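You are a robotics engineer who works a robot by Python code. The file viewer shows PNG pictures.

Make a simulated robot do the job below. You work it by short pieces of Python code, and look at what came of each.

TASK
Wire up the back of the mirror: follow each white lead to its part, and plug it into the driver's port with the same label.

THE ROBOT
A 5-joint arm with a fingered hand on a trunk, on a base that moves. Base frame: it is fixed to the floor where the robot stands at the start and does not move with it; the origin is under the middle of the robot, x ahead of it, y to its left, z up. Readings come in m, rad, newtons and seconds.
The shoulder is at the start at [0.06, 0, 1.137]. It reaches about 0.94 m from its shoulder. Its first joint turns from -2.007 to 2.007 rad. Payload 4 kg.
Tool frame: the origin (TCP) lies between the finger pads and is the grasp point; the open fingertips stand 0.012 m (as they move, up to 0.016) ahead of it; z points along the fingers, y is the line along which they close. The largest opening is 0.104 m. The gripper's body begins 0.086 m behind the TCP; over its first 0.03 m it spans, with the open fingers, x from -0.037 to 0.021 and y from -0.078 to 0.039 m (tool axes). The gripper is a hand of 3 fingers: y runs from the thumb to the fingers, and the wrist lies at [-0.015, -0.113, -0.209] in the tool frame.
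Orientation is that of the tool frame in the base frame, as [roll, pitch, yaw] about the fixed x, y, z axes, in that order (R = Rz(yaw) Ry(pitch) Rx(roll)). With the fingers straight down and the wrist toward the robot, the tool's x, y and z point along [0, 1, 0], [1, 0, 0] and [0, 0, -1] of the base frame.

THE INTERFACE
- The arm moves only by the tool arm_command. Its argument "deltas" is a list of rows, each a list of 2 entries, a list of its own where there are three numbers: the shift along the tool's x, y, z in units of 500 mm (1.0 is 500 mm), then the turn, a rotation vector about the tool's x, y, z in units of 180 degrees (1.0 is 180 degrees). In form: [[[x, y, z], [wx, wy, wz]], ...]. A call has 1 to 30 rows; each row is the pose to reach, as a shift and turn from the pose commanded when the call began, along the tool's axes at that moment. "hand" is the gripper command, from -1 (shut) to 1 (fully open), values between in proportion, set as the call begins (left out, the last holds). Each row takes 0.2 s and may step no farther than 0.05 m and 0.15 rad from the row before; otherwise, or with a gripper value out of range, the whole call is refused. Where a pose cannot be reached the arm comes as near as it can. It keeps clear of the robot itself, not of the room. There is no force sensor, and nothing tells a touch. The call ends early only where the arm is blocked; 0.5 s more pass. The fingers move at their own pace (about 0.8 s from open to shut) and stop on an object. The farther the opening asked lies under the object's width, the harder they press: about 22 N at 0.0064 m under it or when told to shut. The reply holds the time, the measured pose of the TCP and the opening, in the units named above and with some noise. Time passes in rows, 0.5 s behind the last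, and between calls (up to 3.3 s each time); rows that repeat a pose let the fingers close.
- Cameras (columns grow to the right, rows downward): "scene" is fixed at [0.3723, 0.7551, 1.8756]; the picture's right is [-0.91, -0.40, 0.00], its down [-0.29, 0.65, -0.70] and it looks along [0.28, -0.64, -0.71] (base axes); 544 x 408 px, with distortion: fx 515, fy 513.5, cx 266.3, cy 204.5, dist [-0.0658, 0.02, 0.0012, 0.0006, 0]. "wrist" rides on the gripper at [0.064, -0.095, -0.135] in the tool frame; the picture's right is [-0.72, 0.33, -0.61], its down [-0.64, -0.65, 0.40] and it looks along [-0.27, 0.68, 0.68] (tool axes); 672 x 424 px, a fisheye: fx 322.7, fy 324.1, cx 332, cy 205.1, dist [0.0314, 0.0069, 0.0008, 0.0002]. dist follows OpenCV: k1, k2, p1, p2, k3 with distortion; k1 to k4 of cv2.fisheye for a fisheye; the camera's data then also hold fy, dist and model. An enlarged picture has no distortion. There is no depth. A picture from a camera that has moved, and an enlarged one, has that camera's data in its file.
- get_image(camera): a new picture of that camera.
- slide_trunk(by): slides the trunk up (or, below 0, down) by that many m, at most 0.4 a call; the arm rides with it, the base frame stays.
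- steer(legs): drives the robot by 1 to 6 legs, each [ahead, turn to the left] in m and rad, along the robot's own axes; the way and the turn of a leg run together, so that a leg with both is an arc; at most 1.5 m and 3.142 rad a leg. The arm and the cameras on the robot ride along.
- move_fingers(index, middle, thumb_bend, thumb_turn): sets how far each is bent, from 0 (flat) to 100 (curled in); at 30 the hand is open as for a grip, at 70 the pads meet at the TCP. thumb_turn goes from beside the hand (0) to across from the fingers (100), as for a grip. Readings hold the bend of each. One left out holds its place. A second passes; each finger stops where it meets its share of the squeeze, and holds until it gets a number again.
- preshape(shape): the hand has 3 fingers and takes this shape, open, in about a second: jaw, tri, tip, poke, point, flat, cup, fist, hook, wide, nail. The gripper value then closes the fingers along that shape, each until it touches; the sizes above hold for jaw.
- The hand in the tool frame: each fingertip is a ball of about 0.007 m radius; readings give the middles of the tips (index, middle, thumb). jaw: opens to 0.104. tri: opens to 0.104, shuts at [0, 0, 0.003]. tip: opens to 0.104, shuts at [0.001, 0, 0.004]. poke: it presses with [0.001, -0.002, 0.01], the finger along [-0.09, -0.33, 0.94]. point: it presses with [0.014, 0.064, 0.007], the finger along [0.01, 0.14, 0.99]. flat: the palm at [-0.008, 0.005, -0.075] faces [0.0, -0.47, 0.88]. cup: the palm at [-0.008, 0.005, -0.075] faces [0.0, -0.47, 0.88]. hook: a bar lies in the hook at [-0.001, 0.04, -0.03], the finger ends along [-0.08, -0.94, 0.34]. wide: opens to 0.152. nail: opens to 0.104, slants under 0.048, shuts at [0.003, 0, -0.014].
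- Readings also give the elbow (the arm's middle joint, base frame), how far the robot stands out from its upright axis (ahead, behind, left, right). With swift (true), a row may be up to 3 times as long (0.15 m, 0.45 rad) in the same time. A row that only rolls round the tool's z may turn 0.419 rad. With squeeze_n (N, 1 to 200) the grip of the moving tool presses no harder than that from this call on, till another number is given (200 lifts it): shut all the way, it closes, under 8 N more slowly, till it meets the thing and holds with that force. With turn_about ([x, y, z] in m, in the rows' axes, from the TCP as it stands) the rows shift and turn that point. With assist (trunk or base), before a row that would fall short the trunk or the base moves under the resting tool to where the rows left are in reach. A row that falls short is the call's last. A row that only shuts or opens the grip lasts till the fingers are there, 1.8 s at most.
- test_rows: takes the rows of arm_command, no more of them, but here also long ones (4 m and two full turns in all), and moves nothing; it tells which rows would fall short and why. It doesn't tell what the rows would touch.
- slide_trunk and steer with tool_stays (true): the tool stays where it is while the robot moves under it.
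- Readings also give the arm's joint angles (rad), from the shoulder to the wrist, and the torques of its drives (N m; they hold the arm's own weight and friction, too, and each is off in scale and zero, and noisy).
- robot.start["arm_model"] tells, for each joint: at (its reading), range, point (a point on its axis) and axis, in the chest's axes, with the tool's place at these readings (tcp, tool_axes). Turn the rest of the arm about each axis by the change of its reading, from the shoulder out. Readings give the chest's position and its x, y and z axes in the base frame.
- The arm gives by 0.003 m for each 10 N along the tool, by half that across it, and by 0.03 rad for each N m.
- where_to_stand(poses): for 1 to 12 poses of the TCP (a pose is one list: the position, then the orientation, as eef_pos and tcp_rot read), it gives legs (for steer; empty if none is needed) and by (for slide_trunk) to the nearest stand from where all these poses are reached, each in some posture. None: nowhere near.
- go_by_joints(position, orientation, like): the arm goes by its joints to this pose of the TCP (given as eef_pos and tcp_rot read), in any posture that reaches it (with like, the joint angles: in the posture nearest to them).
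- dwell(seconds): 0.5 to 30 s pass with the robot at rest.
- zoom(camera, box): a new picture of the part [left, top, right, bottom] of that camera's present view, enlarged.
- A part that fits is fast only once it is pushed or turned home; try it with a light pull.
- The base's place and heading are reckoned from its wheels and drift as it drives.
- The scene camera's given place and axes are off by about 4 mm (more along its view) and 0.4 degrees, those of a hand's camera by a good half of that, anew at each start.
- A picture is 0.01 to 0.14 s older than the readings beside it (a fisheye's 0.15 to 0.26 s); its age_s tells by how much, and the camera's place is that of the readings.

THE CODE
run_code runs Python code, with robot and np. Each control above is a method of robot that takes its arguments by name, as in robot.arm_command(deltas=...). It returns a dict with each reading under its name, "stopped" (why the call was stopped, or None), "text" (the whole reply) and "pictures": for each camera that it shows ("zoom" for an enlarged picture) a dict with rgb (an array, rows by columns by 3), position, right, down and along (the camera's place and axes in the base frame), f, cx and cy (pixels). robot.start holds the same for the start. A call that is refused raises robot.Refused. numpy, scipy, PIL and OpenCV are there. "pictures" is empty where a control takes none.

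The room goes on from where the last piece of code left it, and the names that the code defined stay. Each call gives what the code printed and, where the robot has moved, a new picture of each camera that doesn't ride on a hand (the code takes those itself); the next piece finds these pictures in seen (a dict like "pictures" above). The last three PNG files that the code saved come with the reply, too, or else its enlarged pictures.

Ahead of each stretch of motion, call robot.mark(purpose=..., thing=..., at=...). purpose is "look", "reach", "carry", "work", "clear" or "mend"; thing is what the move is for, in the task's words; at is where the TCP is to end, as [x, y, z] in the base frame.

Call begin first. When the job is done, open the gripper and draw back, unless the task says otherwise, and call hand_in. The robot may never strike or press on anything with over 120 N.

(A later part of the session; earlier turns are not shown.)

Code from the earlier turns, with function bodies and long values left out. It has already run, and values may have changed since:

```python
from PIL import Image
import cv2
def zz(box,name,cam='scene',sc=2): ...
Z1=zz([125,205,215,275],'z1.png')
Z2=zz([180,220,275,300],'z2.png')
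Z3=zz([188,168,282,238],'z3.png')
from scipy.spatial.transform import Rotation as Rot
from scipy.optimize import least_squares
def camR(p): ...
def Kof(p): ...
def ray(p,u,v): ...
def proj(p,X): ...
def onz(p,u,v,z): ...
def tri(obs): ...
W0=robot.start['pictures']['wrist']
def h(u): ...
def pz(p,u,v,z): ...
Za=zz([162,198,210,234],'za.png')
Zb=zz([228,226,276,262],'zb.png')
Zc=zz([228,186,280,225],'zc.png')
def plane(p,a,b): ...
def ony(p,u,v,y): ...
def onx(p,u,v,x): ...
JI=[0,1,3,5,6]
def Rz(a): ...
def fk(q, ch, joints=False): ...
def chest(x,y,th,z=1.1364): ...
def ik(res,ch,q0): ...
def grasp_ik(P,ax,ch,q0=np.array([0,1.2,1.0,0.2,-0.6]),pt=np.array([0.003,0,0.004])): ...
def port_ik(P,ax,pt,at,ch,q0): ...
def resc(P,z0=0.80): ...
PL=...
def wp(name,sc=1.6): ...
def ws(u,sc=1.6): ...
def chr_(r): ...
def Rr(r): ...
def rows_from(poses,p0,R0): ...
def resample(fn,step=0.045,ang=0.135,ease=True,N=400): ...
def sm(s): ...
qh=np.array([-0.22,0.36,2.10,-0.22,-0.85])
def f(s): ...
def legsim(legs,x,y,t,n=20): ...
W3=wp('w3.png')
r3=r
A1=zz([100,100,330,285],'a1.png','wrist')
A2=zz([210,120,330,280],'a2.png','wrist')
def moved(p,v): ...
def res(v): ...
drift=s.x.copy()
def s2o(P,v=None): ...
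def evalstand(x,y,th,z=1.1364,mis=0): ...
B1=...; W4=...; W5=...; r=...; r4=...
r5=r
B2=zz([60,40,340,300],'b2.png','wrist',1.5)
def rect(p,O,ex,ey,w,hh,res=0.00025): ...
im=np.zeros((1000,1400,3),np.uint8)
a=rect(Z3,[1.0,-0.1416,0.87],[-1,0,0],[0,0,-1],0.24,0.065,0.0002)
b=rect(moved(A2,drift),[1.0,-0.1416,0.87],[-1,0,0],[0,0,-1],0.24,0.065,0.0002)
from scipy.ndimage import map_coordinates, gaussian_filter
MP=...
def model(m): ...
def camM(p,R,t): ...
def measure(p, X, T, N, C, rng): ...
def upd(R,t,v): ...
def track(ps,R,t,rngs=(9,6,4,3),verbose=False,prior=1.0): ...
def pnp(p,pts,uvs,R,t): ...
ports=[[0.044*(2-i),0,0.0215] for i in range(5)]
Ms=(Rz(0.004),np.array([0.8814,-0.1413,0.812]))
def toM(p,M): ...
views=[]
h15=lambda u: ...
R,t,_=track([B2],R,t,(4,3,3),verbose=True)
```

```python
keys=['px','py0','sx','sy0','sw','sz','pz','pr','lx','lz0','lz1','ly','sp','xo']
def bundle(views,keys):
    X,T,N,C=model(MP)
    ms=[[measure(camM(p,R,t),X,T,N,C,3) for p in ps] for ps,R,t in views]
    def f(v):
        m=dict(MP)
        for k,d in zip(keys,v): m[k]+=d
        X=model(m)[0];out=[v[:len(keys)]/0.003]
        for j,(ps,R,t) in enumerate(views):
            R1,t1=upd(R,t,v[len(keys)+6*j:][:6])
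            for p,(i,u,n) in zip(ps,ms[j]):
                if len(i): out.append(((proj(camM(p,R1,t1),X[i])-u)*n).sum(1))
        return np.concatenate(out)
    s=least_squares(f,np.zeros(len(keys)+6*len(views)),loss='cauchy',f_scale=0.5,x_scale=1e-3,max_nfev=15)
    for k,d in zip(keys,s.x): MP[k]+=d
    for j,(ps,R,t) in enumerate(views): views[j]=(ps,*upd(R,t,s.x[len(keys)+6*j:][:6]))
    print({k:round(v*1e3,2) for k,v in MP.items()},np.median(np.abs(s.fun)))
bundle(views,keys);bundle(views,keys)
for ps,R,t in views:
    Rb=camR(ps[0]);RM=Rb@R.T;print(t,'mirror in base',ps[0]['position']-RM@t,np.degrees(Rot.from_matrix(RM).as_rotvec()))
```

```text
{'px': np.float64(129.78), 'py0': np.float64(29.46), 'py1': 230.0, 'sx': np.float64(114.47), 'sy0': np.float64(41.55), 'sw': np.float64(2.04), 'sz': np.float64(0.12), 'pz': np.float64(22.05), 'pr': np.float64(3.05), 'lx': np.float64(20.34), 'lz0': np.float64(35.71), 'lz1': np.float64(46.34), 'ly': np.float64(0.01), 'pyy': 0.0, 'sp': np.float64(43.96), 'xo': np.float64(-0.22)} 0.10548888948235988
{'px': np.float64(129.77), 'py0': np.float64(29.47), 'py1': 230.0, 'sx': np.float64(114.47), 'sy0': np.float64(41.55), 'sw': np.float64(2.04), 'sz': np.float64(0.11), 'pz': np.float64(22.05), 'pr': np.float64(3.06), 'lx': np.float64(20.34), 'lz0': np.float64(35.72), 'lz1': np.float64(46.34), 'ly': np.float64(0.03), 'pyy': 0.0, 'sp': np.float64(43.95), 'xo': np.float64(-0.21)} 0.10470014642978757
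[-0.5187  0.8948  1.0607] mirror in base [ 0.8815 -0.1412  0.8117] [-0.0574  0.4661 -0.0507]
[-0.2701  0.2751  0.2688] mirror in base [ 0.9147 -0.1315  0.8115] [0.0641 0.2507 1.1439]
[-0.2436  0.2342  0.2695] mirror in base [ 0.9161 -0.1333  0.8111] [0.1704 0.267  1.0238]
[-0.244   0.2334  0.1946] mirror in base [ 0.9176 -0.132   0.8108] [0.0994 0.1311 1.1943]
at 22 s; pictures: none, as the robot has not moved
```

```python
PP=dict(w=0.012,hh=0.012,L=0.026,ro=0.0013,c0=0.0042,c1=0.0028,cl=0.010,pr=0.00275,pl=0.0095)
_d=[]
for a in np.linspace(0,np.pi/2,4):
    for b in np.linspace(0,np.pi/2,4): _d.append([np.cos(a)*np.cos(b),np.cos(a)*np.sin(b),np.sin(a)])
_d=np.unique(np.round(_d,6),axis=0);_sg=np.array([[i,j,k] for i in(-1,1) for j in(-1,1) for k in(-1,1)])
_c=np.arange(24)*np.pi/12
def plugparts(m):
    # plug frame: origin body centre, pin toward -y, z up
    hs=np.array([m['w'],m['L'],m['hh']])/2-m['ro']
    body=(_sg[:,None]*(hs+m['ro']*_d)[None]).reshape(-1,3)
    ring=lambda r,y:np.c_[r*np.cos(_c),np.full(24,y),r*np.sin(_c)]
    cone=np.r_[ring(m['c0'],m['L']/2),ring(m['c1'],m['L']/2+m['cl'])]
    pin=np.r_[ring(m['pr'],-m['L']/2),ring(m['pr'],-m['L']/2-m['pl']+0.001),ring(m['pr']-0.001,-m['L']/2-m['pl'])]
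    return body,cone,pin
def hull(uv):
    i=cv2.convexHull(uv.astype(np.float32),returnPoints=False)[:,0];return uv[i]
def sdist(H,U):
    A=H;B=np.roll(H,-1,0);D=B-A;L2=(D**2).sum(1)+1e-12
    W=U[:,None]-A[None];s=np.clip((W*D).sum(2)/L2,0,1);d=np.linalg.norm(W-s[...,None]*D,axis=2).min(1)
    cr=D[None,:,0]*W[...,1]-D[None,:,1]*W[...,0];ins=(cr>=-1e-6).all(1)|(cr<=1e-6).all(1)
    return np.where(ins,-d,d)
def plughulls(p,Rp,tp,m=None): return [hull(proj(p,P@Rp.T+tp)) for P in plugparts(m or PP)]
def plugedges(p,Rp,tp,rng,mask=None,step=2.5):
    Hs=plughulls(p,Rp,tp)[:2];U=[];Nn=[]
    if '_g' not in p: p['_g']=np.stack([gaussian_filter(p['rgb'][...,c].astype(np.float32),0.8) for c in range(3)])
    for k,H in enumerate(Hs):
        Hc=np.r_[H,H[:1]];cl=np.r_[0,np.cumsum(np.linalg.norm(np.diff(Hc,axis=0),axis=1))];s=np.arange(0,cl[-1],step)
        at=lambda s:np.c_[np.interp(s%cl[-1],cl,Hc[:,0]),np.interp(s%cl[-1],cl,Hc[:,1])]
        u=at(s);t=at(s+1.5)-at(s-1.5);t/=np.linalg.norm(t,axis=1)[:,None];n=np.c_[-t[:,1],t[:,0]];n*=np.sign(((u-H.mean(0))*n).sum(1))[:,None]
        k2=sdist(Hs[1-k],u)>2;U.append(u[k2]);Nn.append(n[k2])
    u=np.concatenate(U);n=np.concatenate(Nn)
    ss=np.arange(-rng-4,rng+4.01,0.5);pts=u[:,None]+ss[None,:,None]*n[:,None]
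    prof=map_coordinates(p['_g'][0],[pts[...,1],pts[...,0]],order=1,mode='nearest');out=[];Hh,Ww=p['_g'][0].shape
    for i in range(len(u)):
        if not(3<u[i,0]<Ww-4 and 3<u[i,1]<Hh-4): continue
        f=prof[i];g=np.convolve(np.gradient(f),[.25,.5,.25],'same');j=8+np.argmax(g[8:-8])
        if g[j]<4 or g[j]<g[j-1] or g[j]<g[j+1] or f[j-7]>85 or f[j+7]<105: continue
        d=0.5*(g[j-1]-g[j+1])/(g[j-1]-2*g[j]+g[j+1]-1e-9);e=u[i]+(ss[j]+0.5*d)*n[i]
        if mask is not None and mask(p,e): continue
        out.append(e)
    return np.array(out).reshape(-1,2)
def plugres(p,Rp,tp,E,m=None):
    Hs=plughulls(p,Rp,tp,m);return np.minimum(sdist(Hs[0],E),sdist(Hs[1],E))
def flat(v,m=None): return Rz(v[2]),np.array([v[0],v[1],(m or PP)['hh']/2])
def fitflat(cams,v,rngs=(8,5,3,3),verbose=True):
    v=np.array(v,float)
    for rg in rngs:
        Es=[plugedges(p,*flat(v),rg) for p in cams]
        s=least_squares(lambda w:np.concatenate([plugres(p,*flat(w),E) for p,E in zip(cams,Es) if len(E)]),v,loss='cauchy',f_scale=max(.5,rg/5),x_scale=[1e-3,1e-3,0.03]);v=s.x
    if verbose: print((v[:2]*1e3).round(2),round(np.degrees(v[2]),2),[len(E) for E in Es],round(float(np.median(np.abs(s.fun))),2))
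    return v
cams=[camM(p,R,t) for ps,R,t in views for p in ps]
PV={}
for k,(P,yaw) in PL.items():
    c=resc(P)-Ms[1];PV[k]=fitflat(cams,[c[0],c[1],np.radians(yaw)])
def fitshape(cams,kk=('w','hh','L','ro','c0','c1','cl')):
    Es={k:[plugedges(p,*flat(v),3) for p in cams] for k,v in PV.items()}
    def f(w):
        m=dict(PP)
        for k,d in zip(kk,w): m[k]+=d
        return np.concatenate([plugres(p,*flat(PV[k]+w[len(kk)+3*j:][:3],m),E,m) for j,k in enumerate(PV) for p,E in zip(cams,Es[k]) if len(E)])
    s=least_squares(f,np.zeros(len(kk)+3*len(PV)),loss='cauchy',f_scale=.5,x_scale=1e-3,max_nfev=12)
    for k,d in zip(kk,s.x): PP[k]+=d
    for j,k in enumerate(PV): PV[k]=PV[k]+s.x[len(kk)+3*j:][:3]
    print({k:round(float(v)*1e3,2) for k,v in PP.items()},np.median(np.abs(s.fun)))
fitshape(cams);fitshape(cams);print(PV)
def draw(p,plugs=(),sc=2,name=None,pts=(),E=None,mod=False):
    im=cv2.resize(p['rgb'],None,fx=sc,fy=sc,interpolation=cv2.INTER_CUBIC).copy();F=lambda u:np.round(((np.array(u)+.5)*sc-.5)*16).astype(np.int32)
    for Rp,tp in plugs:
        for H in plughulls(p,Rp,tp): cv2.polylines(im,[F(H)],True,(0,255,0),1,cv2.LINE_AA,4)
    if mod:
        X,T,N,C=model(MP)
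        for u in proj(p,X[C>=2]):
            if np.abs(u).max()<5000: cv2.circle(im,tuple(map(int,F(u))),16,(255,0,255),-1,cv2.LINE_AA,4)
    for X,rad in pts:
        u=proj(p,X)[0];rr=np.linalg.norm(proj(p,np.array(X)+rad*np.array(p['right']))[0]-u)
        cv2.circle(im,tuple(map(int,F(u))),int(rr*sc*16),(0,200,255),1,cv2.LINE_AA,4)
    if E is not None:
        for u in E: cv2.circle(im,tuple(map(int,F(u))),24,(255,0,0),-1,cv2.LINE_AA,4)
    if name: Image.fromarray(im).save(name)
    return im
draw(cams[4],[flat(v) for v in PV.values()],2,'d1.png');draw(cams[7],[flat(v) for v in PV.values()],2,'d2.png',mod=True);
```

```text
[144.76  71.63] 5.2 [53, 0, 0, 113, 0, 0, 45, 0, 43, 40] 0.36
[63.5  58.52] 2.48 [61, 0, 59, 120, 0, 0, 50, 61, 47, 43] 0.41
[-2.9  92.03] 2.83 [26, 53, 60, 0, 0, 0, 61, 99, 60, 52] 0.43
[-90.92  89.62] 5.86 [0, 52, 25, 0, 121, 0, 67, 64, 66, 57] 0.5
[-135.41  102.27] 6.85 [0, 51, 0, 0, 95, 0, 81, 0, 78, 72] 0.59
{'w': 12.85, 'hh': 12.74, 'L': 26.73, 'ro': 2.03, 'c0': 3.94, 'c1': 2.77, 'cl': 8.89, 'pr': 2.75, 'pl': 9.5} 0.19945540675877046
{'w': 12.84, 'hh': 12.74, 'L': 26.72, 'ro': 2.01, 'c0': 3.88, 'c1': 2.83, 'cl': 8.61, 'pr': 2.75, 'pl': 9.5} 0.19604276989028865
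{'HEATER': array([0.1442, 0.0722, 0.0881]), 'SENSOR': array([0.0631, 0.0591, 0.0431]), 'LAMP A': array([-0.0032,  0.0925,  0.0494]), 'CLOCK': array([-0.0914,  0.0902,  0.1021]), 'LAMP B': array([-0.1358,  0.1027,  0.1166])}
at 22 s; pictures: d1.png, d2.png
```

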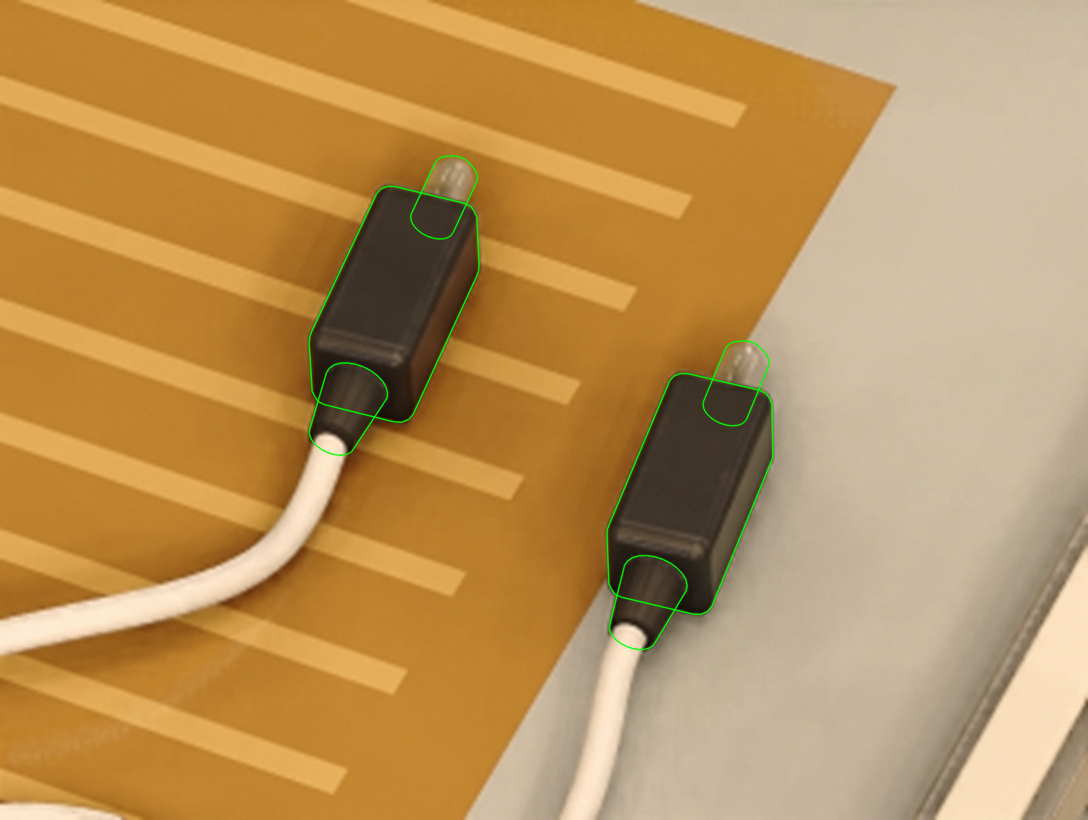

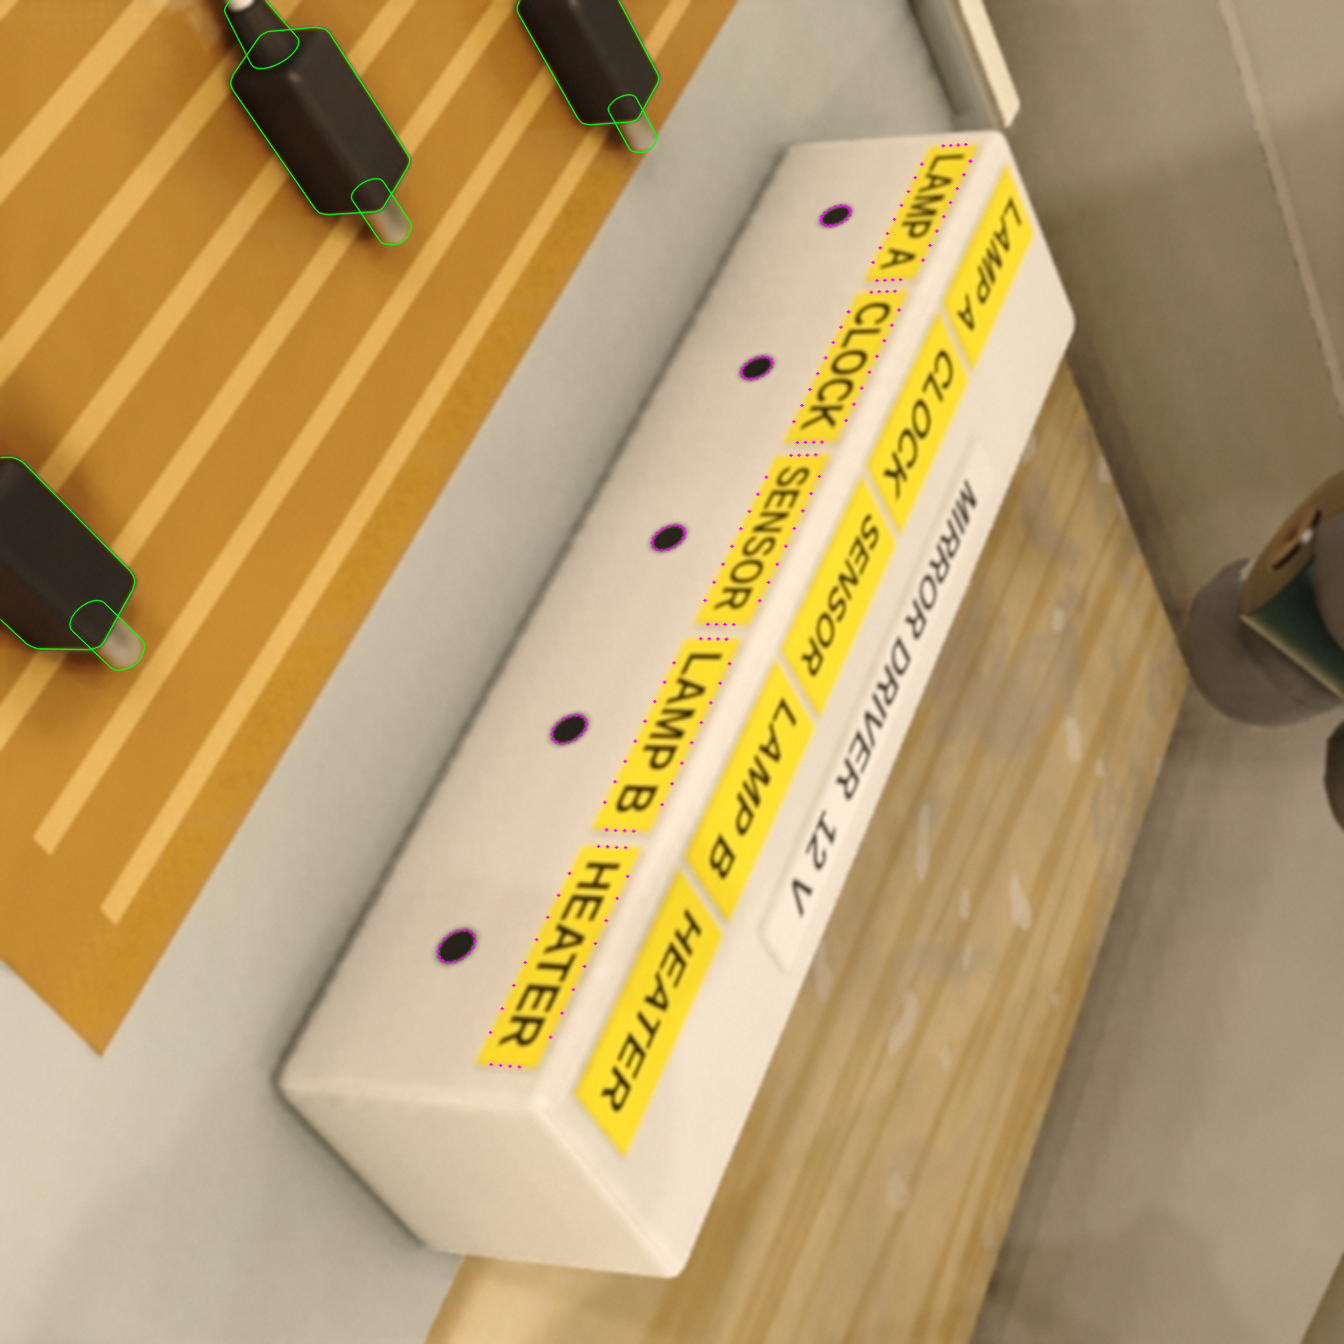

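```python
def zw(box):
    return robot.zoom(camera='wrist',box=[int(b) for b in box])['pictures']['zoom']
Rcs=[];tcs=[]
for rr,p in [(robot.start,W0),(r3,A1),(r4,B1),(r5,B2),(r5,W5),(r4,W4),(r3,W3)]:
    Rcs.append(Rr(rr).T@camR(p));tcs.append(Rr(rr).T@(p['position']-rr['eef_pos']));print(tcs[-1],Rot.from_matrix(Rcs[-1]).as_rotvec())
RC=Rot.from_matrix(Rcs).mean().as_matrix();TC=np.array([0.064,-0.095,-0.135])
print(RC,np.mean(tcs,0))
tips=np.array(r['fingertips'])
F1=zw([320,165,390,235]);F2=zw([240,335,310,405]);F3=zw([230,150,480,400])
ims=[draw(camM(p,RC,TC),pts=[(tips[0],0.007),(tips[2],0.007),(tips[1],0.007)],sc=1) for p in (F1,F2)]
Image.fromarray(np.hstack(ims)).save('f1.png');draw(camM(F3,RC,TC),pts=[(tips[0],0.007),(tips[2],0.007),(tips[1],0.007)],sc=2,name='f2.png');
```

```text
[ 0.0639 -0.0954 -0.134 ] [-0.6789  0.8328  2.3453]
[ 0.0647 -0.096  -0.1344] [-0.6781  0.8366  2.3429]
[ 0.0649 -0.0939 -0.1352] [-0.6783  0.8343  2.3446]
[ 0.0673 -0.094  -0.1338] [-0.68    0.8383  2.3436]
[ 0.0672 -0.094  -0.1339] [-0.6802  0.8384  2.3435]
[ 0.0649 -0.0939 -0.1352] [-0.6783  0.8343  2.3446]
[ 0.0647 -0.096  -0.1344] [-0.6781  0.8366  2.3429]
[[-0.7182 -0.6418 -0.2688]
 [ 0.3269 -0.6522  0.6839]
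 [-0.6142  0.4033  0.6783]] [ 0.0654 -0.0947 -0.1344]
at 24 s; pictures: f1.png, f2.png
```

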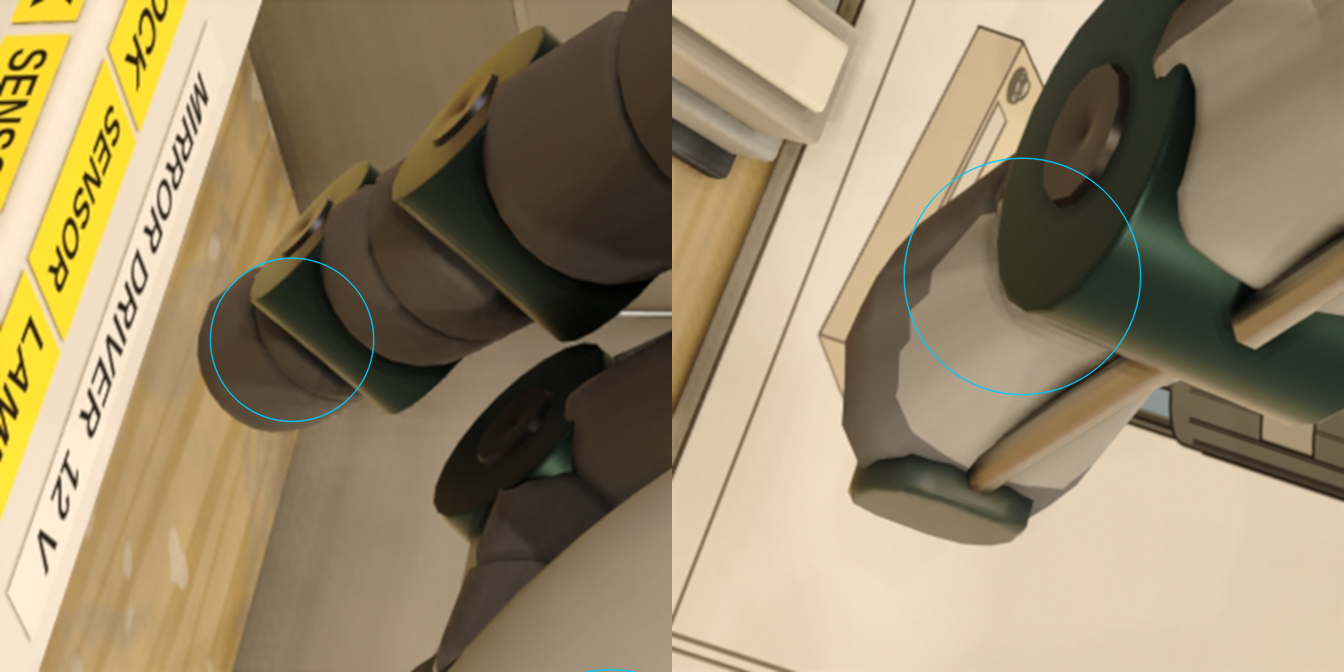

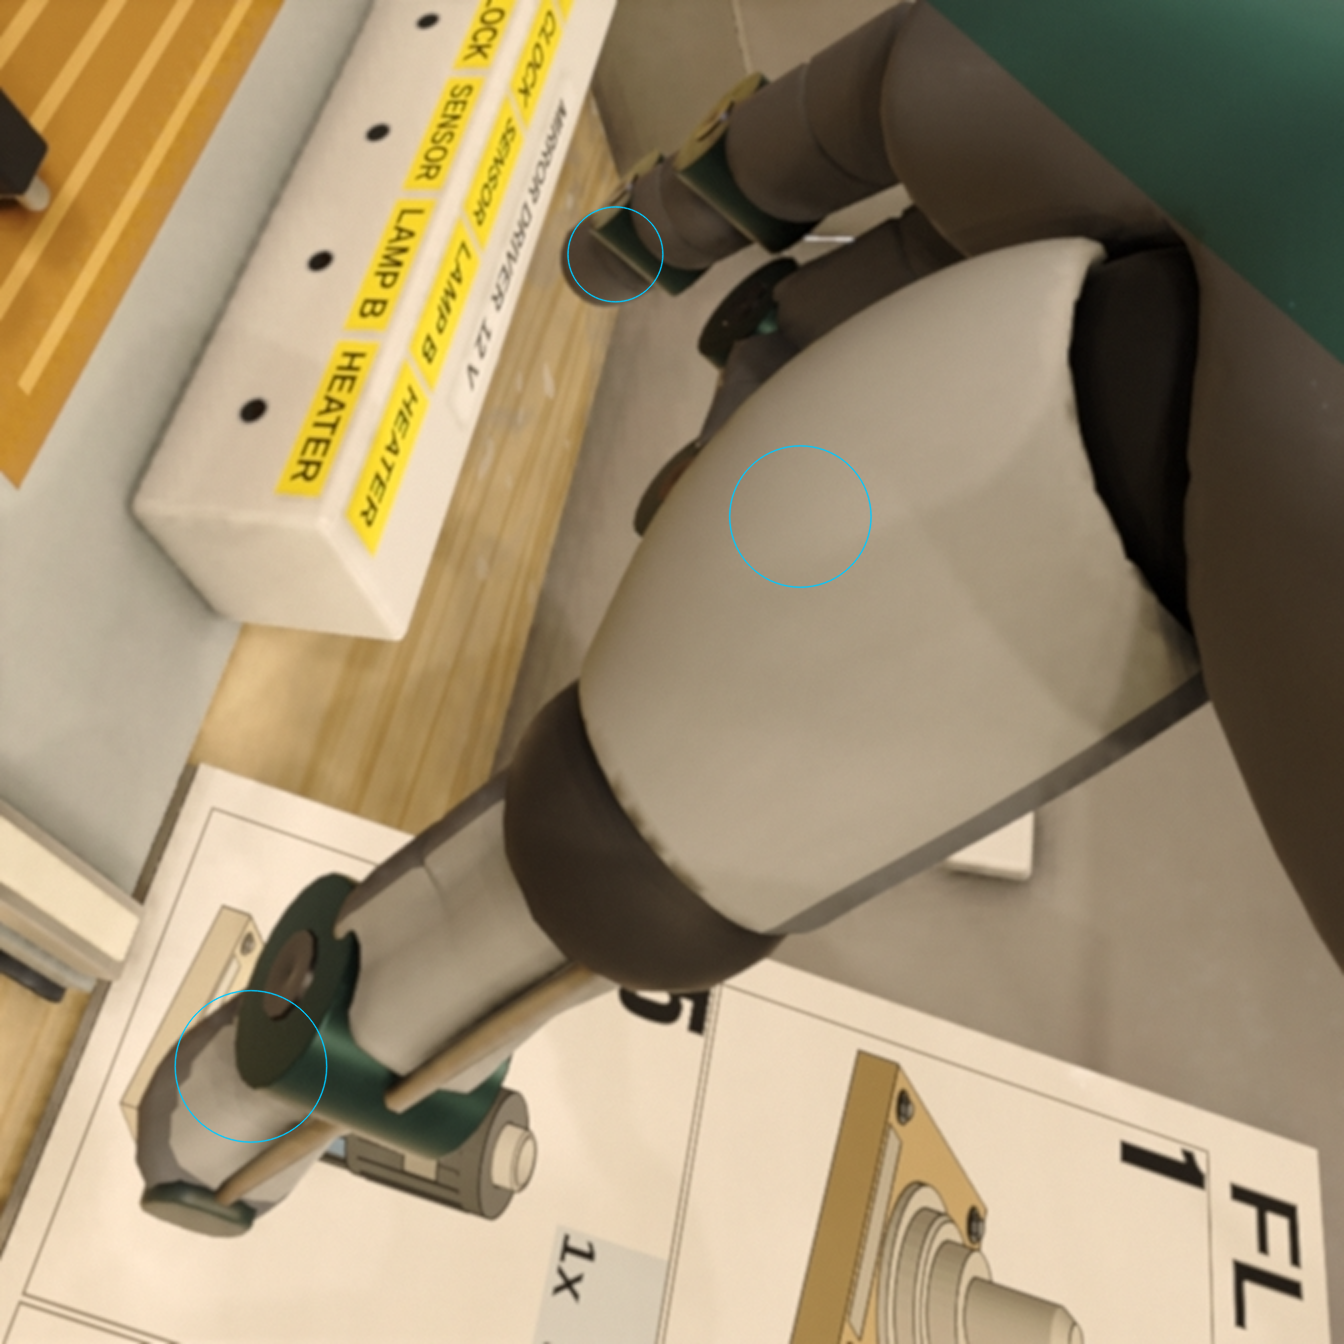

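```python
RS,TS=views[0][1],views[0][2]
def zs(box):
    return camM(robot.zoom(camera='scene',box=[int(b) for b in box])['pictures']['zoom'],RS,TS)
Rw,tw=views[3][1],views[3][2]
Rtool=Rw@RC.T;ttool=tw-Rtool@TC;print(ttool,Rtool)
G=zs([238,178,308,231])
draw(G,pts=[(ttool+Rtool@t,0.007) for t in tips],name='g1.png',mod=True);
```

```text
[-0.1663  0.089   0.128 ] [[ 0.1469  0.9879 -0.05  ]
 [ 0.7943 -0.148  -0.5892]
 [-0.5895  0.0468 -0.8064]]
at 26 s; pictures: g1.png
```

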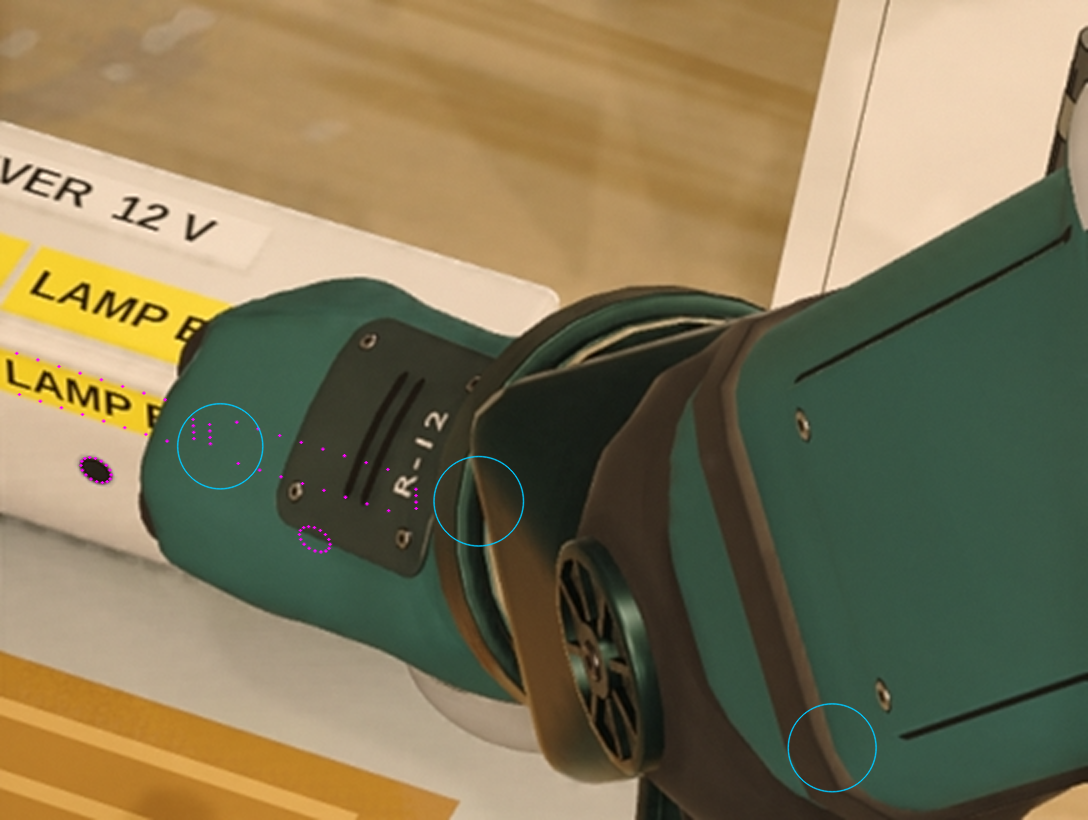

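```python
from scipy.interpolate import CubicSpline, PchipInterpolator
class St: pass
st=St(); st.ch=chr_(r); st.qc=qh.copy(); st.r=r; st.log=[]
def setM(Rw,tw):
    p,R=fk(st.qc,st.ch);Rc=R@RC;tc=p+R@TC;RM=Rc@Rw.T;st.M=(RM,tc-RM@tw);st.cam=(Rw,tw)
setM(Rw,tw);print(st.M)
def toolM(q=None):
    p,R=fk(st.qc if q is None else q,st.ch);return st.M[0].T@(p-st.M[1]),st.M[0].T@R
def camguess():
    p,R=toolM();return R@RC,p+R@TC
def B(P): return st.M[0]@np.array(P)+st.M[1]
PIN=np.array([0,0,0.004])
def q_grasp(P,yaw,roll=0.0):
    ax=st.M[0]@np.array([np.sin(yaw),-np.cos(yaw),0]);up=st.M[0][:,2];Pb=B(P)
    q,e=ik(lambda p,R:np.r_[p+R@PIN-Pb,0.2*(R[:,1]@up-np.sin(roll)),0.2*R[:,1]@ax],st.ch,st.qc);assert e<1e-4,e;return q
def q_pt(P,pt,at,ax=(0,-1,0)):
    q,e=port_ik(B(P),st.M[0]@np.array(ax,float),pt,at,st.ch,st.qc);assert e<1e-4,e;return q
def path(qs,step=0.04,ang=0.12,ease=True):
    qs=np.array([st.qc]+list(qs));ps=np.array([fk(q,st.ch)[0] for q in qs]);d=np.r_[0,np.cumsum(np.linalg.norm(np.diff(ps,axis=0),axis=1)**0.7+1e-5)];d/=d[-1]
    cs=PchipInterpolator(d,qs) if len(qs)>2 else (lambda s:qs[0]+(qs[1]-qs[0])*s)
    return resample(lambda s:fk(cs(s),st.ch),step,ang,ease,N=150)
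def go(P,qend,purpose,thing,**kw):
    p0,R0=fk(st.qc,st.ch)
    robot.mark(purpose=purpose,thing=thing,at=[round(float(x),4) for x in P[-1][0]])
    r=robot.arm_command(deltas=rows_from(P,p0,R0),**kw);st.r=r;st.qc=np.array(qend)
    q=np.array(r['joint angles'])[JI]
    extra=[l for l in r['text'].split('\n') if l.split(':')[0] not in ('clock','eef_pos','tcp_rot','grip_width','shape','bend','fingertips','joint angles','joint torques','elbow','trunk travel left (down, up)','robot x, y, heading','stands out','chest position','chest axes',"joints allow a turn about the tool's z of")]
    print('rows',len(P),'stopped',r['stopped'],extra,'dpos mm',((np.array(r['eef_pos'])-P[-1][0])*1e3).round(1),'dq',(q-st.qc).round(3),'w',r['grip_width'],r['bend'],r['fingertips'],'tq',np.array(r['joint torques'])[JI],'chest z',r['chest position'][2])
    return r
def show(P): print(np.array([st.M[0].T@(p-st.M[1]) for p,R in P]).round(4)*1e3)
def gpoint(k,z,back=0.001):
    v=PV[k];return np.array([v[0]-back*np.sin(v[2]),v[1]+back*np.cos(v[2]),z])
def hand(w): return float(-1+2*w/0.104)
k='SENSOR'
q2=q_grasp(gpoint(k,0.034),PV[k][2]);q1=q_grasp(gpoint(k,0.075)+[-0.04,0.012,0],PV[k][2])
P=path([q1,q2]);show(P)
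r=go(P,q2,'reach','SENSOR plug',hand=hand(0.032))
W=wp('w.png')
```

```text
(array([[ 0.9997, -0.022 ,  0.0068],
       [ 0.022 ,  0.9998, -0.0015],
       [-0.0068,  0.0017,  1.    ]]), array([ 0.9169, -0.1342,  0.8122]))
[[-144.8   86.3  126.4]
 [-108.9   83.4  122.2]
 [ -73.2   81.9  115.7]
 [ -38.2   80.9  106.5]
 [  -4.4   79.    93.6]
 [  26.6   73.4   75.7]
 [  52.7   66.8   51.6]
 [  62.9   62.3   37.3]]
rows 8 stopped None [] dpos mm [ 0.2  0.5 -1.8] dq [ 0.001  0.003  0.003 -0.007 -0.   ] w 0.0303 [58.0, 93.0, 58.0, 100.0] [[0.0003, 0.0228, 0.0041], [-0.0091, -0.0034, -0.0468], [0.0, -0.0245, 0.0027]] tq [ -0.83 -23.76  -6.6   -0.77   0.09] chest z 1.062
at 28 s; pictures: scene, w.png
```

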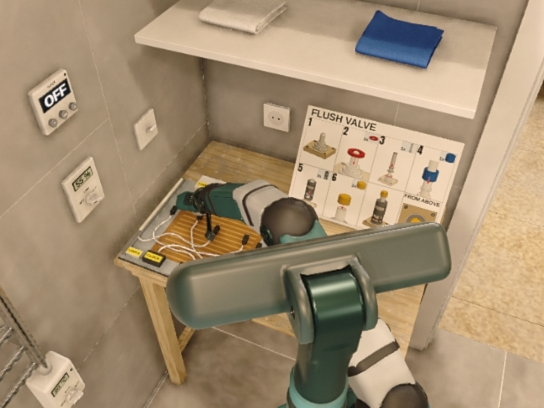

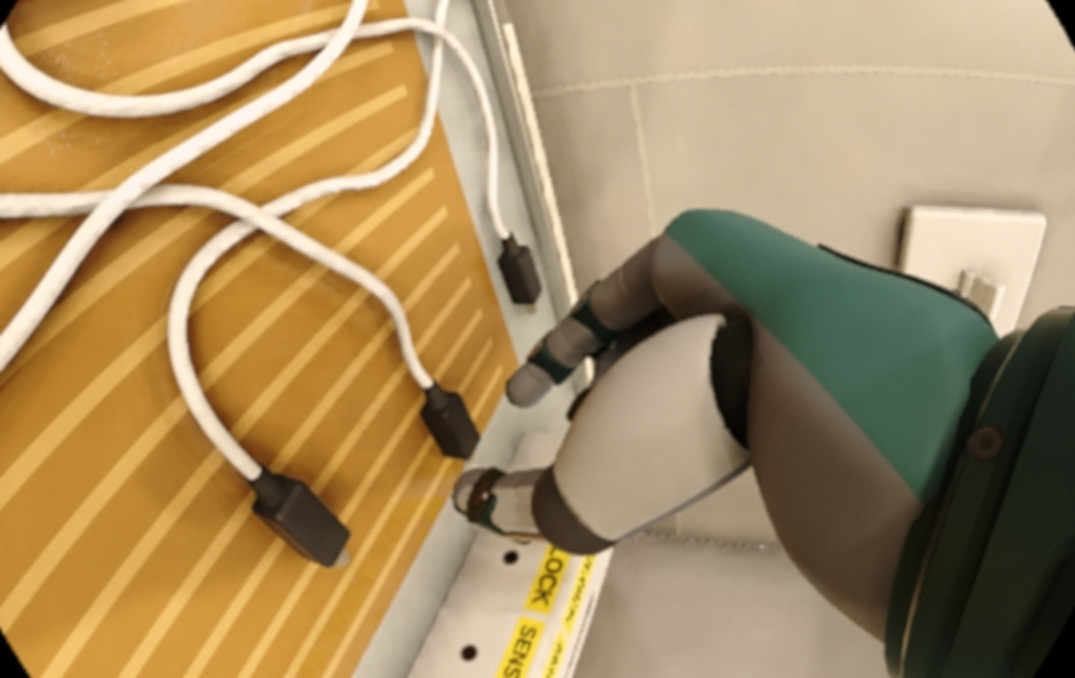

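```python
def observe(name=None,plugs=(),boxes=([110,40,370,300],[170,224,370,424]),close=[255,225,375,345],rngs=(20,12,7,4,3)):
    ps=[zw(b) for b in boxes];pc=zw(close)
    R,t=camguess();R0,t0=R,t
    R,t,_=track(ps,R,t,rngs,prior=1.0)
    R,t,_=track(ps+[pc],R,t,(4,3),verbose=True,prior=0.3)
    print('cam shift from guess mm',((t-t0)*1e3).round(1),'deg',np.degrees(Rot.from_matrix(R@R0.T).as_rotvec()).round(2))
    pg,Rg=toolM();setM(R,t);p,Rt=toolM();print('pinch pt in M',((p+Rt@PIN)*1e3).round(1),'shift',((p-pg)*1e3).round(1))
    st.ps=[camM(p,R,t) for p in ps];st.pc=camM(pc,R,t)
    st.log.append((st.qc.copy(),st.r,ps+[pc],R,t,st.pc['position']))
    RM=camR(pc)@R.T;print('mirror by readings',pc['position']-RM@t,np.degrees(Rot.from_matrix(RM).as_rotvec()).round(2))
    return st.pc
def tipsM():
    p,R=toolM();return [p+R@np.array(t) for t in st.r['fingertips']]
pc=observe()
v=fitflat(st.ps+[pc],PV['SENSOR']);print(PV['SENSOR'])
T=tipsM();print(np.array(T)*1e3)
draw(pc,[flat(PV['SENSOR'])],pts=[(T[0],.007),(T[2],.007)],name='o1.png',mod=True);draw(st.ps[1],[flat(v) for v in PV.values()],sc=1.5,name='o2.png',mod=True);
```

```text
n [[190, 40, 0, 0], [96, 24, 32, 35], [29, 12, 6, 1]] med 0.1 sd mm [0.0921 0.0373 0.0539]
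cam shift from guess mm [-0.4  1.5 -2.5] deg [0.09 0.3  0.14]
pinch pt in M [62.5 61.9 30.7] shift [-0.5  1.9 -3.3]
mirror by readings [ 0.9183 -0.133   0.8128] [-0.03  0.    1.2 ]
[63.16 58.97] 2.51 [81, 97, 180] 0.23
[0.0631 0.0591 0.0431]
[[85.2405 63.1432 30.3757]
 [58.3607 82.8427 77.8627]
 [37.9725 61.5271 31.9471]]
at 28 s; pictures: o1.png, o2.png
```

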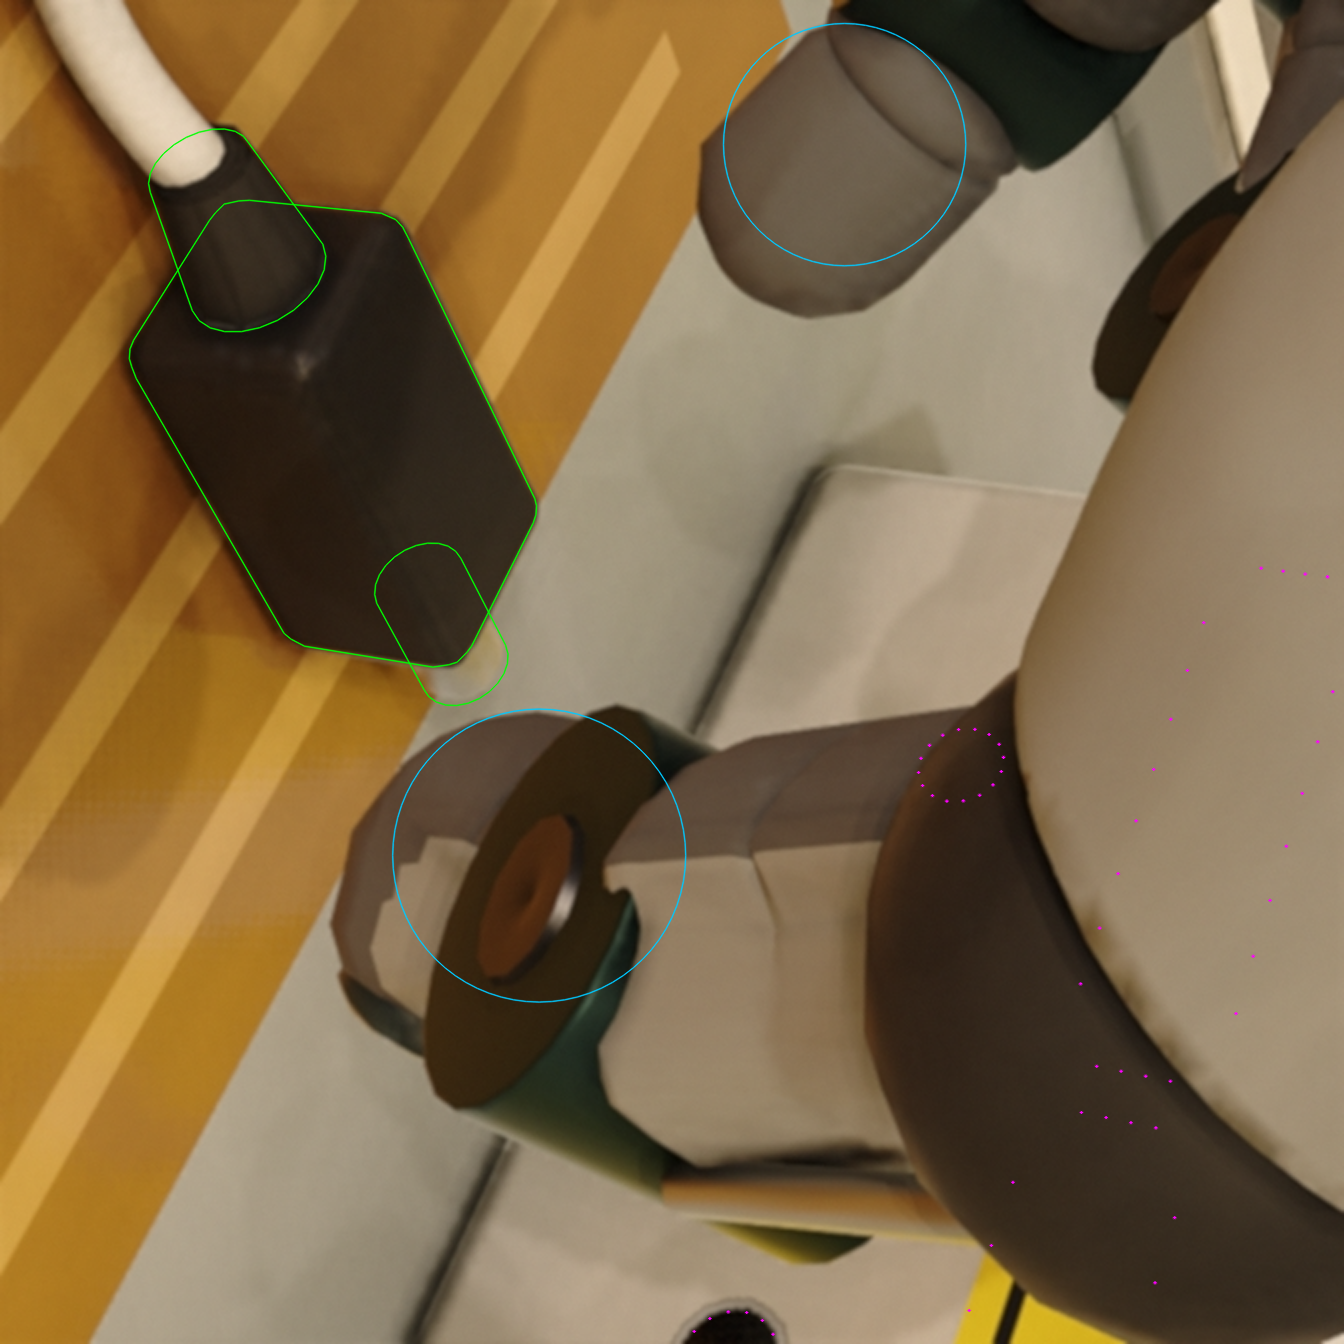

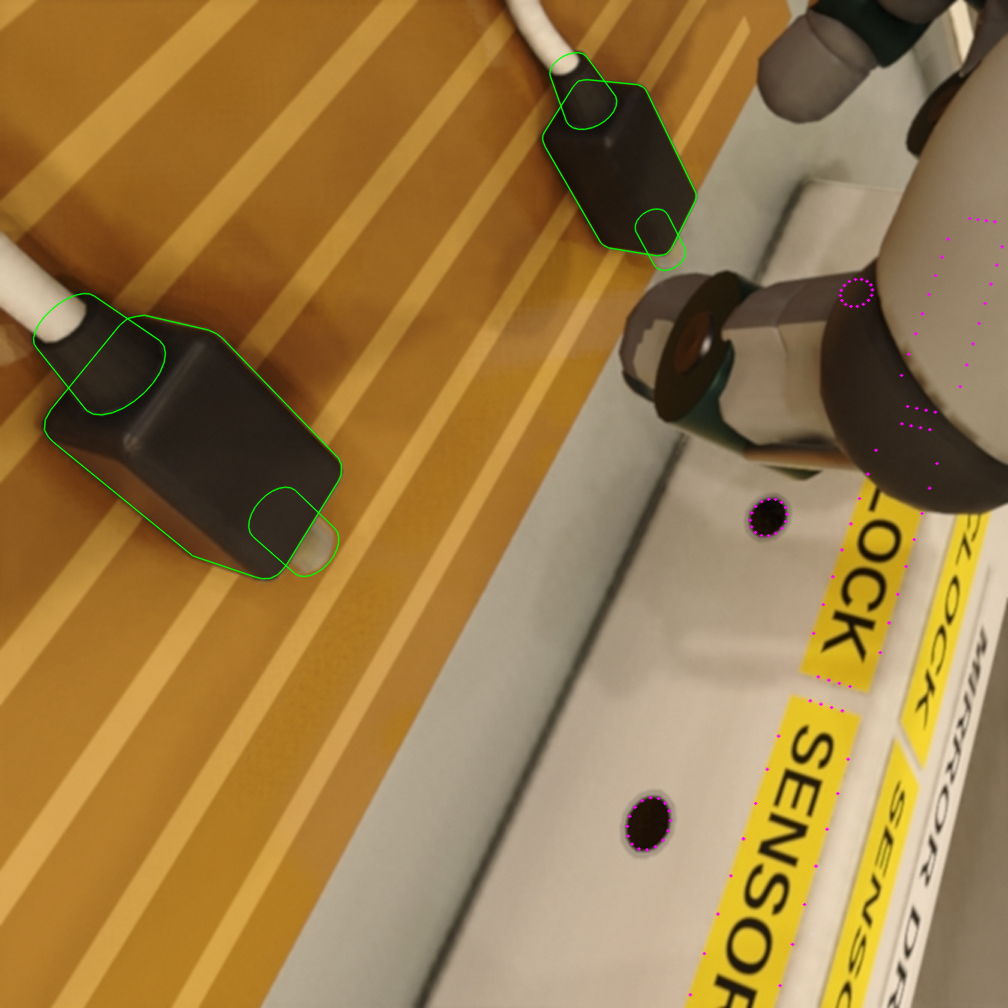

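```python
q2=q_grasp(gpoint(k,0.0095,0.002)+[0.0005,0,0],PV[k][2])
P=path([q2],step=0.011);show(P)
r=go(P,q2,'reach','SENSOR plug')
pc=observe()
v=fitflat(st.ps+[pc],PV['SENSOR'])
T=tipsM();print(np.array(T)*1e3)
draw(pc,[flat(PV['SENSOR'])],pts=[(T[0],.007),(T[2],.007)],name='o1.png',mod=True);
```

```text
[[62.7 63.9 28. ]
 [63.2 63.5 17.9]
 [63.4 63.3 12.8]]
rows 3 stopped None [] dpos mm [ 0.7 -0.6 -1.9] dq [ 0.     0.003 -0.002 -0.003  0.005] w 0.031 [58.0, 93.0, 58.0, 100.0] [[0.0002, 0.0223, 0.0031], [-0.0091, -0.0034, -0.0468], [0.0, -0.0245, 0.0027]] tq [ -0.55 -24.25  -6.19  -0.81   0.02] chest z 1.062
n [[170, 32, 0, 0], [88, 17, 32, 25], [32, 6, 0, 0]] med 0.13 sd mm [0.0873 0.031  0.0527]
cam shift from guess mm [1.4 0.1 2.1] deg [ 0.18 -0.42 -0.31]
pinch pt in M [64.7 60.9 11.9] shift [ 1.2 -0.2  2.5]
mirror by readings [ 0.9181 -0.1351  0.8115] [0.   0.29 1.25]
[63.14 59.01] 2.4 [67, 81, 176] 0.27
[[86.9737 62.393  12.7447]
 [60.1832 81.7352 59.0603]
 [40.2026 60.6911 12.8414]]
at 29 s; pictures: scene, o1.png
```

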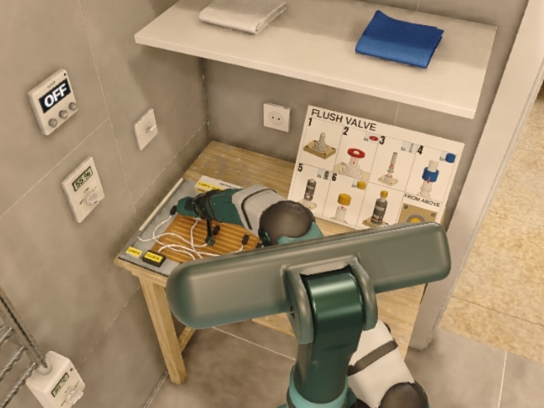

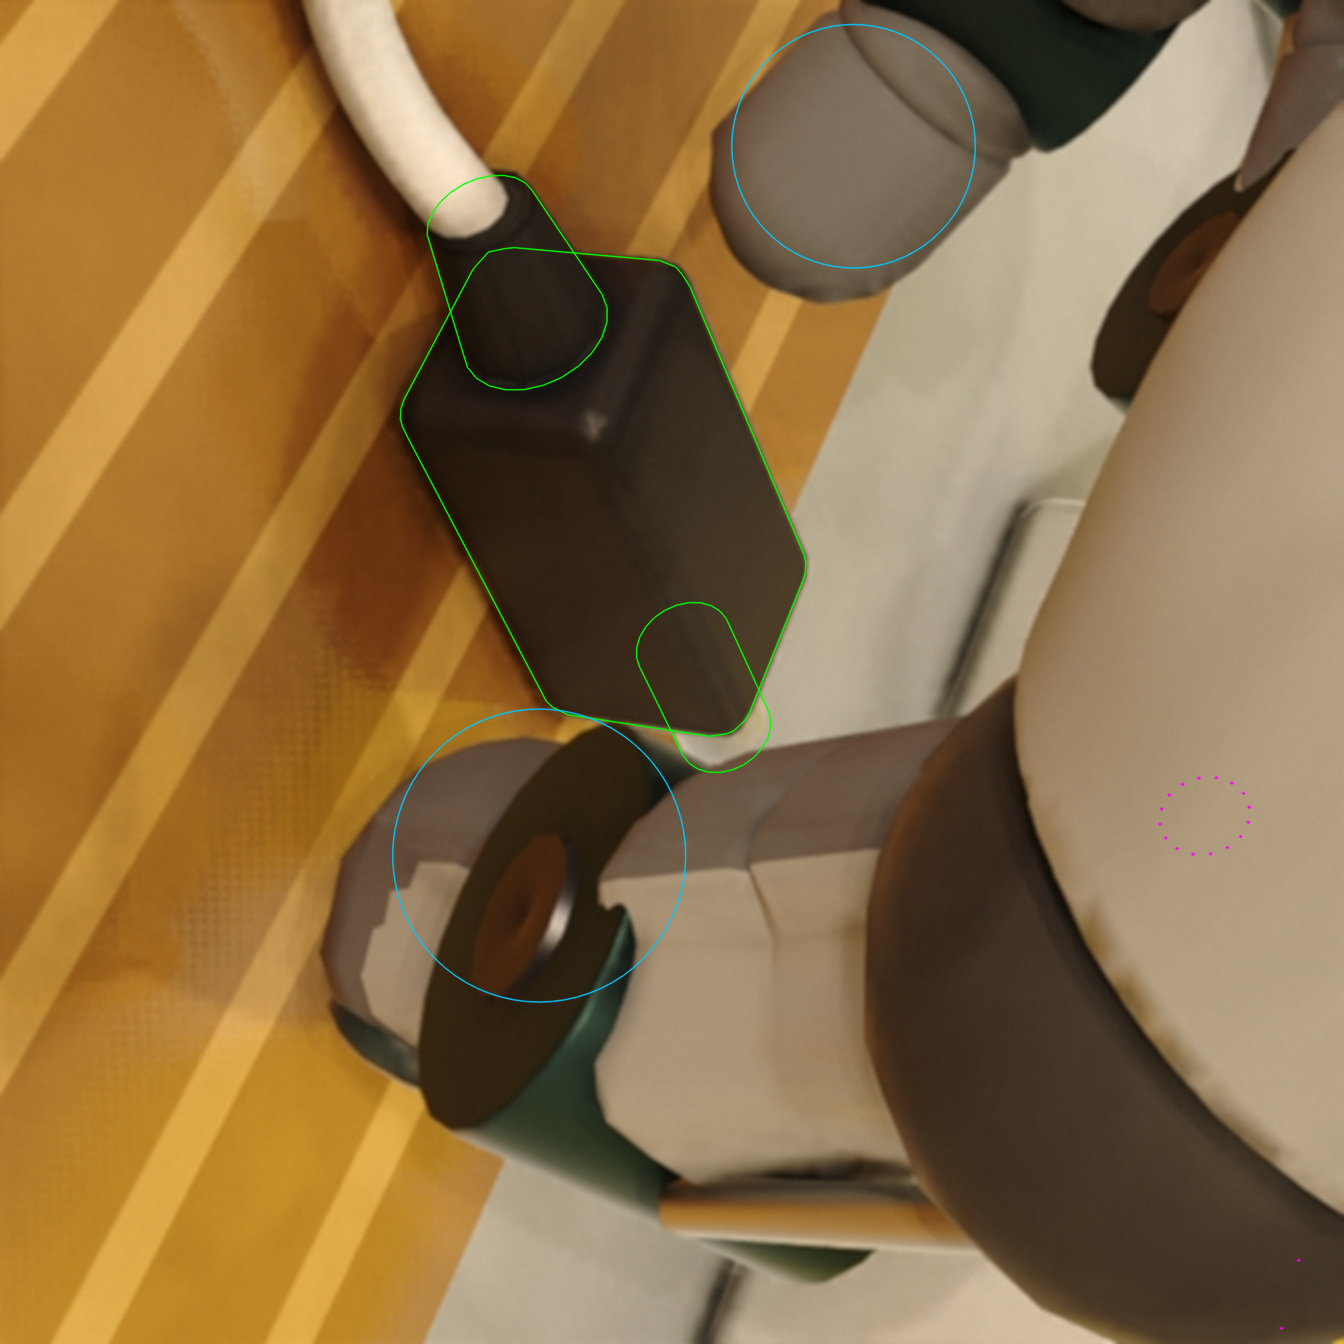

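```python
pc=observe()
v=fitflat(st.ps+[pc],PV['SENSOR'])
T=tipsM();print(np.array(T)*1e3)
draw(pc,[flat(PV['SENSOR'])],pts=[(T[0],.007),(T[2],.007)],name='o1.png',mod=True);
```

```text
n [[171, 32, 0, 0], [85, 17, 32, 25], [31, 6, 0, 0]] med 0.14 sd mm [0.086  0.0307 0.0528]
cam shift from guess mm [ 0. -0.  0.] deg [ 0.  0. -0.]
pinch pt in M [64.7 60.9 11.9] shift [-0. -0. -0.]
mirror by readings [ 0.9182 -0.1351  0.8115] [-0.    0.29  1.25]
[63.14 59.01] 2.39 [64, 74, 175] 0.28
[[86.9731 62.3924 12.7433]
 [60.1841 81.7343 59.0599]
 [40.202  60.691  12.8412]]
at 29 s; pictures: o1.png
```

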